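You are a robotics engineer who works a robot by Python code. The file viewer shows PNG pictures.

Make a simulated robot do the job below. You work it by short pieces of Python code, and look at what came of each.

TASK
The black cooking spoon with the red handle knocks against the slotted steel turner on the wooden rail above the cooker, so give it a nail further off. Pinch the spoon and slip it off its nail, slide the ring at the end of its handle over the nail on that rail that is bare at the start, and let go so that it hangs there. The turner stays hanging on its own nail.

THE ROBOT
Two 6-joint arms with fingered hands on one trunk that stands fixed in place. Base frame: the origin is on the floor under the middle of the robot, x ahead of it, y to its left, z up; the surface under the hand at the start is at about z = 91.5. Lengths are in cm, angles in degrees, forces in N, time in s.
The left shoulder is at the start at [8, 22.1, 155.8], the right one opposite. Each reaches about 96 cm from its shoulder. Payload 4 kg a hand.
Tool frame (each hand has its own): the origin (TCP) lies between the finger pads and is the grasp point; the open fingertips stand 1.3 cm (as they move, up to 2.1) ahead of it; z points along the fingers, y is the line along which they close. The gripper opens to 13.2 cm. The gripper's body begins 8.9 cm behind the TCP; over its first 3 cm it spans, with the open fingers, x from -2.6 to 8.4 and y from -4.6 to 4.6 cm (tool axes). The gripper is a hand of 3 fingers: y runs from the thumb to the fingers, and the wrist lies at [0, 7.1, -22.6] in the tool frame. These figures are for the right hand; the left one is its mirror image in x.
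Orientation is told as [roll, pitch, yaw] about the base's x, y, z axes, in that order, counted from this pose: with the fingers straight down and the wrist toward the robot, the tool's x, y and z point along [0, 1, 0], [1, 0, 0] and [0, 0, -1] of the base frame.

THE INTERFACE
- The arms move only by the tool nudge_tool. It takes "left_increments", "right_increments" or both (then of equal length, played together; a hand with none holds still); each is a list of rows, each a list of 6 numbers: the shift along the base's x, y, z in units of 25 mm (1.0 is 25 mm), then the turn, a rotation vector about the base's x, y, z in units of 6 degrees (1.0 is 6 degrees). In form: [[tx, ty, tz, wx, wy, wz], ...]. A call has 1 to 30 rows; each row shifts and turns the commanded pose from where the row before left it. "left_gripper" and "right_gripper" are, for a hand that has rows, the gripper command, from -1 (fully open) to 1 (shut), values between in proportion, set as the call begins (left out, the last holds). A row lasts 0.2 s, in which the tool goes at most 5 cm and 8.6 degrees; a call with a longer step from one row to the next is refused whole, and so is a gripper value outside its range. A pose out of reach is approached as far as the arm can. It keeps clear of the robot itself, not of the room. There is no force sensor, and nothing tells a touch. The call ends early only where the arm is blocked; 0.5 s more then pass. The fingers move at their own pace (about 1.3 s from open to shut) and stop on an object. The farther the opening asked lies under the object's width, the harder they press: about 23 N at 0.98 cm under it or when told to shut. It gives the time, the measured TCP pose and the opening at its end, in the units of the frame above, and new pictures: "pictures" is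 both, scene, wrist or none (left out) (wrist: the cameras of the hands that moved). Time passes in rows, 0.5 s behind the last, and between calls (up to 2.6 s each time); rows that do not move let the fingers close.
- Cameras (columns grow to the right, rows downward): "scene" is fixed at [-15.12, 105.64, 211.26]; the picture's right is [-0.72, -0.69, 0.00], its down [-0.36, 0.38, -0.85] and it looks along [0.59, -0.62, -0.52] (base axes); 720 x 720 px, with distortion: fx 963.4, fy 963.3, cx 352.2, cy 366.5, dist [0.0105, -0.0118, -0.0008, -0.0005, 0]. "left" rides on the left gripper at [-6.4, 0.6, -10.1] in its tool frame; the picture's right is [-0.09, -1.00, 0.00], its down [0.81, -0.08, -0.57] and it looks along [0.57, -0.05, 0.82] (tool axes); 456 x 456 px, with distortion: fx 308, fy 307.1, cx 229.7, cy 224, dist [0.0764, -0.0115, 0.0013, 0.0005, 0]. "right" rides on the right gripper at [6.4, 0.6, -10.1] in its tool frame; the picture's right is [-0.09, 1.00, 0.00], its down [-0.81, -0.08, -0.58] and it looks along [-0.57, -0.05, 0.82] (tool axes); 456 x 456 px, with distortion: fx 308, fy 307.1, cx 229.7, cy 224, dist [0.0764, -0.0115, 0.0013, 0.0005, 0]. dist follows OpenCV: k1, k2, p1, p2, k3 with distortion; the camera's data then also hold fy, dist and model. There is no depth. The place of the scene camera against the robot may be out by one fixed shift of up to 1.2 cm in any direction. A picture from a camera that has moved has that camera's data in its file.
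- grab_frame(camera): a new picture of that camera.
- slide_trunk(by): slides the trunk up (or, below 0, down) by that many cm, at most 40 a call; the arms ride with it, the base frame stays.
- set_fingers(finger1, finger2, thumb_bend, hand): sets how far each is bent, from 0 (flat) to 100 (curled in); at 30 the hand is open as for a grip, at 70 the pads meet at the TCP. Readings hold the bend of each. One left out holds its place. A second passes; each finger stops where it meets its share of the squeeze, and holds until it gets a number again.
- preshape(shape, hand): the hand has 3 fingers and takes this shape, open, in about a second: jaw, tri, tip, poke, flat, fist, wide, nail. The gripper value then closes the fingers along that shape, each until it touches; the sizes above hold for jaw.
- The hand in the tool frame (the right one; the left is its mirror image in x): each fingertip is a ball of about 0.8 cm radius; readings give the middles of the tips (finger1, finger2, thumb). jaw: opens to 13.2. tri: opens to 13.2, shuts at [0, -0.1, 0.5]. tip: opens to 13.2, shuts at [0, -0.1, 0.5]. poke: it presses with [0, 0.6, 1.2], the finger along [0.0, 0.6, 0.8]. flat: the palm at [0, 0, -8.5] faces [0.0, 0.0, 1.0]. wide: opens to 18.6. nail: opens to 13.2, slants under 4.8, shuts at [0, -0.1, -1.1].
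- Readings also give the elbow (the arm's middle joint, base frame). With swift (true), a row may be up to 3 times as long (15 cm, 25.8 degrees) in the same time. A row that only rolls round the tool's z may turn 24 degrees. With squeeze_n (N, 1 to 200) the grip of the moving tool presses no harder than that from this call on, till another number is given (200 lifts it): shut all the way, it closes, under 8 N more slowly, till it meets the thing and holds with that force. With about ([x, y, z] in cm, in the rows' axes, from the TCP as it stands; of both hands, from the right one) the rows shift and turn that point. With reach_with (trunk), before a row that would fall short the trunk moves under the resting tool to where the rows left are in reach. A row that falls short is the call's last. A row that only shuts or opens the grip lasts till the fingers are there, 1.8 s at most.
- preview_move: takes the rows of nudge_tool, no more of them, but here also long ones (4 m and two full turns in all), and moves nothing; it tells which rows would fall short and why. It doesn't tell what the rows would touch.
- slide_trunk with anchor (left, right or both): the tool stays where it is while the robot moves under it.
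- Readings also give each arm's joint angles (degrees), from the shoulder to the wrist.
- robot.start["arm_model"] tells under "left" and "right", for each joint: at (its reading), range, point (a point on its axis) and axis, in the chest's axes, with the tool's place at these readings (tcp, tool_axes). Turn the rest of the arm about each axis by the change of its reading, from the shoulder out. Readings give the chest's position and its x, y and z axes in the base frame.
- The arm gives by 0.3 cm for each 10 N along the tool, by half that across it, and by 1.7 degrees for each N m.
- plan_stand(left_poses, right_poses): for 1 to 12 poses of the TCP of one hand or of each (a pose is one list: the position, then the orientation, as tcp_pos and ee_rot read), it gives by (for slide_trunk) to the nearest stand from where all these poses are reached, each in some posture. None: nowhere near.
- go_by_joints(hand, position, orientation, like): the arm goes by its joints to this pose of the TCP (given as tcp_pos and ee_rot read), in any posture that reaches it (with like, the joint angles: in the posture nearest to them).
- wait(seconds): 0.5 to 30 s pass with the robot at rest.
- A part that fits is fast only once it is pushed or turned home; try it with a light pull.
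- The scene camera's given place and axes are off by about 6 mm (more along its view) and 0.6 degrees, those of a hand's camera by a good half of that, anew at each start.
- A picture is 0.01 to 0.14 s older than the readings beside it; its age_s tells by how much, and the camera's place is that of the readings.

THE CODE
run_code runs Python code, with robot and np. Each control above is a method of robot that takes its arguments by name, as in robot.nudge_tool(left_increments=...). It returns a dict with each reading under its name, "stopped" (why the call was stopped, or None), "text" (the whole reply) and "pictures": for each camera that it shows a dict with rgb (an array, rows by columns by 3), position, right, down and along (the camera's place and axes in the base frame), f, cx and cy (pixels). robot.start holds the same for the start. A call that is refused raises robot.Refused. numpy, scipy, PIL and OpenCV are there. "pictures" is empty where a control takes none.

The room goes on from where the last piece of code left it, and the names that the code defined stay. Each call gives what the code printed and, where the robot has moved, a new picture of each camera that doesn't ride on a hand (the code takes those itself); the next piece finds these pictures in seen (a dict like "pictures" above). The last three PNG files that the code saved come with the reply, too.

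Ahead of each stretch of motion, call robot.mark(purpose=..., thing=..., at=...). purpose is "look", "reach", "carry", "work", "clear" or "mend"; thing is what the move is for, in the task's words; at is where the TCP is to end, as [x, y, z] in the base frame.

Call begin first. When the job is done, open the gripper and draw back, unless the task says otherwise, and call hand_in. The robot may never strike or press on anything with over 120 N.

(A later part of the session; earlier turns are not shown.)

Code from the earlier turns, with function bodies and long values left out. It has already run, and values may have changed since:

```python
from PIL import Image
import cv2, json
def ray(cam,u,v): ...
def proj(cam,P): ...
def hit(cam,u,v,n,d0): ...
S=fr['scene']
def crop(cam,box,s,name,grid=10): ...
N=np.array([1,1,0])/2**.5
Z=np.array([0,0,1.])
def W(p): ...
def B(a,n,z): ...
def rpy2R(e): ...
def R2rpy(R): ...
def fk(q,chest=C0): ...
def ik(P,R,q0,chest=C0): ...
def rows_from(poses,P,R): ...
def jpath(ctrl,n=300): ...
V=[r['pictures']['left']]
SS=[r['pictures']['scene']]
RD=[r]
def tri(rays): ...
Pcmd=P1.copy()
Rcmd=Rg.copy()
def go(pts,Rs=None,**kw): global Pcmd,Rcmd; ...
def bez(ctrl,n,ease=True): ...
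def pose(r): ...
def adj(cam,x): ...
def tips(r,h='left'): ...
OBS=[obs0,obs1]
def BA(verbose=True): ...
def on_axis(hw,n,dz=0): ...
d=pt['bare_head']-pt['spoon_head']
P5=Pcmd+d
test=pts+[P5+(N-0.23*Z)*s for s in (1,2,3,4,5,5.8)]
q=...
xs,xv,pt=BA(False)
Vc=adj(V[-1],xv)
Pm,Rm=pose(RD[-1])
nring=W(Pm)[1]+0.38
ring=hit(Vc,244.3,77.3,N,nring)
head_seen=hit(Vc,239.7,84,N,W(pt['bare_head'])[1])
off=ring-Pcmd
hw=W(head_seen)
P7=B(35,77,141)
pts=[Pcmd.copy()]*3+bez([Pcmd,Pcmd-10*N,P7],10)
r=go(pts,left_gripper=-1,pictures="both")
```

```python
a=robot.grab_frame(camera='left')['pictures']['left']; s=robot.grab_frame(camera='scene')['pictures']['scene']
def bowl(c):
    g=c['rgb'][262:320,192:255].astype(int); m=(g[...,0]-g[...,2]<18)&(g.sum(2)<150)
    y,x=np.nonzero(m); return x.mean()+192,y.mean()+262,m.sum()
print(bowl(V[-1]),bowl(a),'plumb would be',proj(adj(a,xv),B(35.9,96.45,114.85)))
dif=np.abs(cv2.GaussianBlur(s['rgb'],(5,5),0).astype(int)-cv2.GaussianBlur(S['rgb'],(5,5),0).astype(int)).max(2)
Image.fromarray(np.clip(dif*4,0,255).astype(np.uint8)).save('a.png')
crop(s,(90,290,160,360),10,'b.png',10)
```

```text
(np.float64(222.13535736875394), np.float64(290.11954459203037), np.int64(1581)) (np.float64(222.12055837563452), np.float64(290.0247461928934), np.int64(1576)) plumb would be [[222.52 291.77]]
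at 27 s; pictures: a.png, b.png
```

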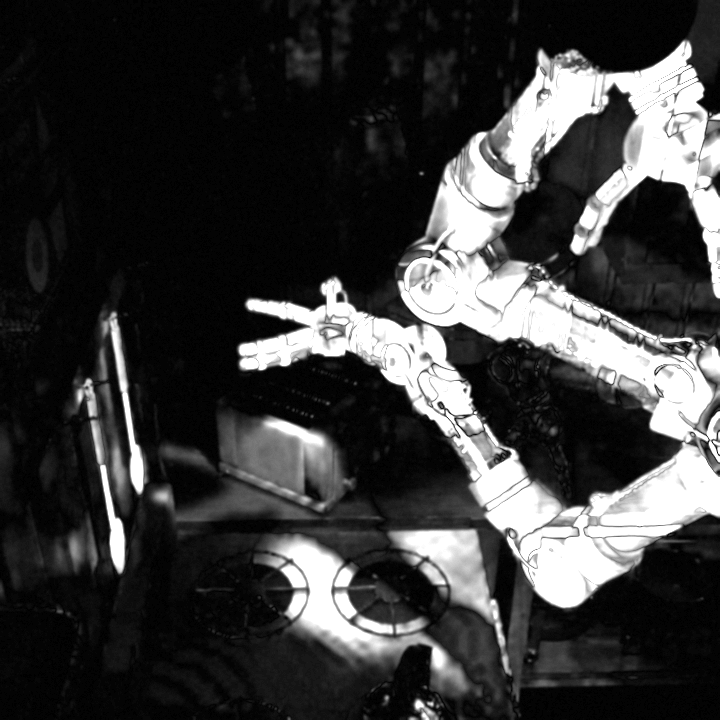

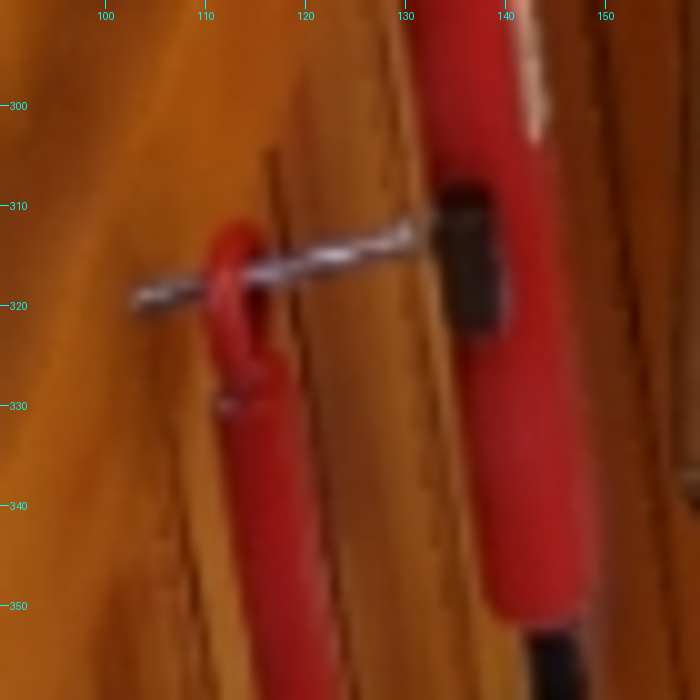

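Request:
hand_in()

```text
Handed in.
```

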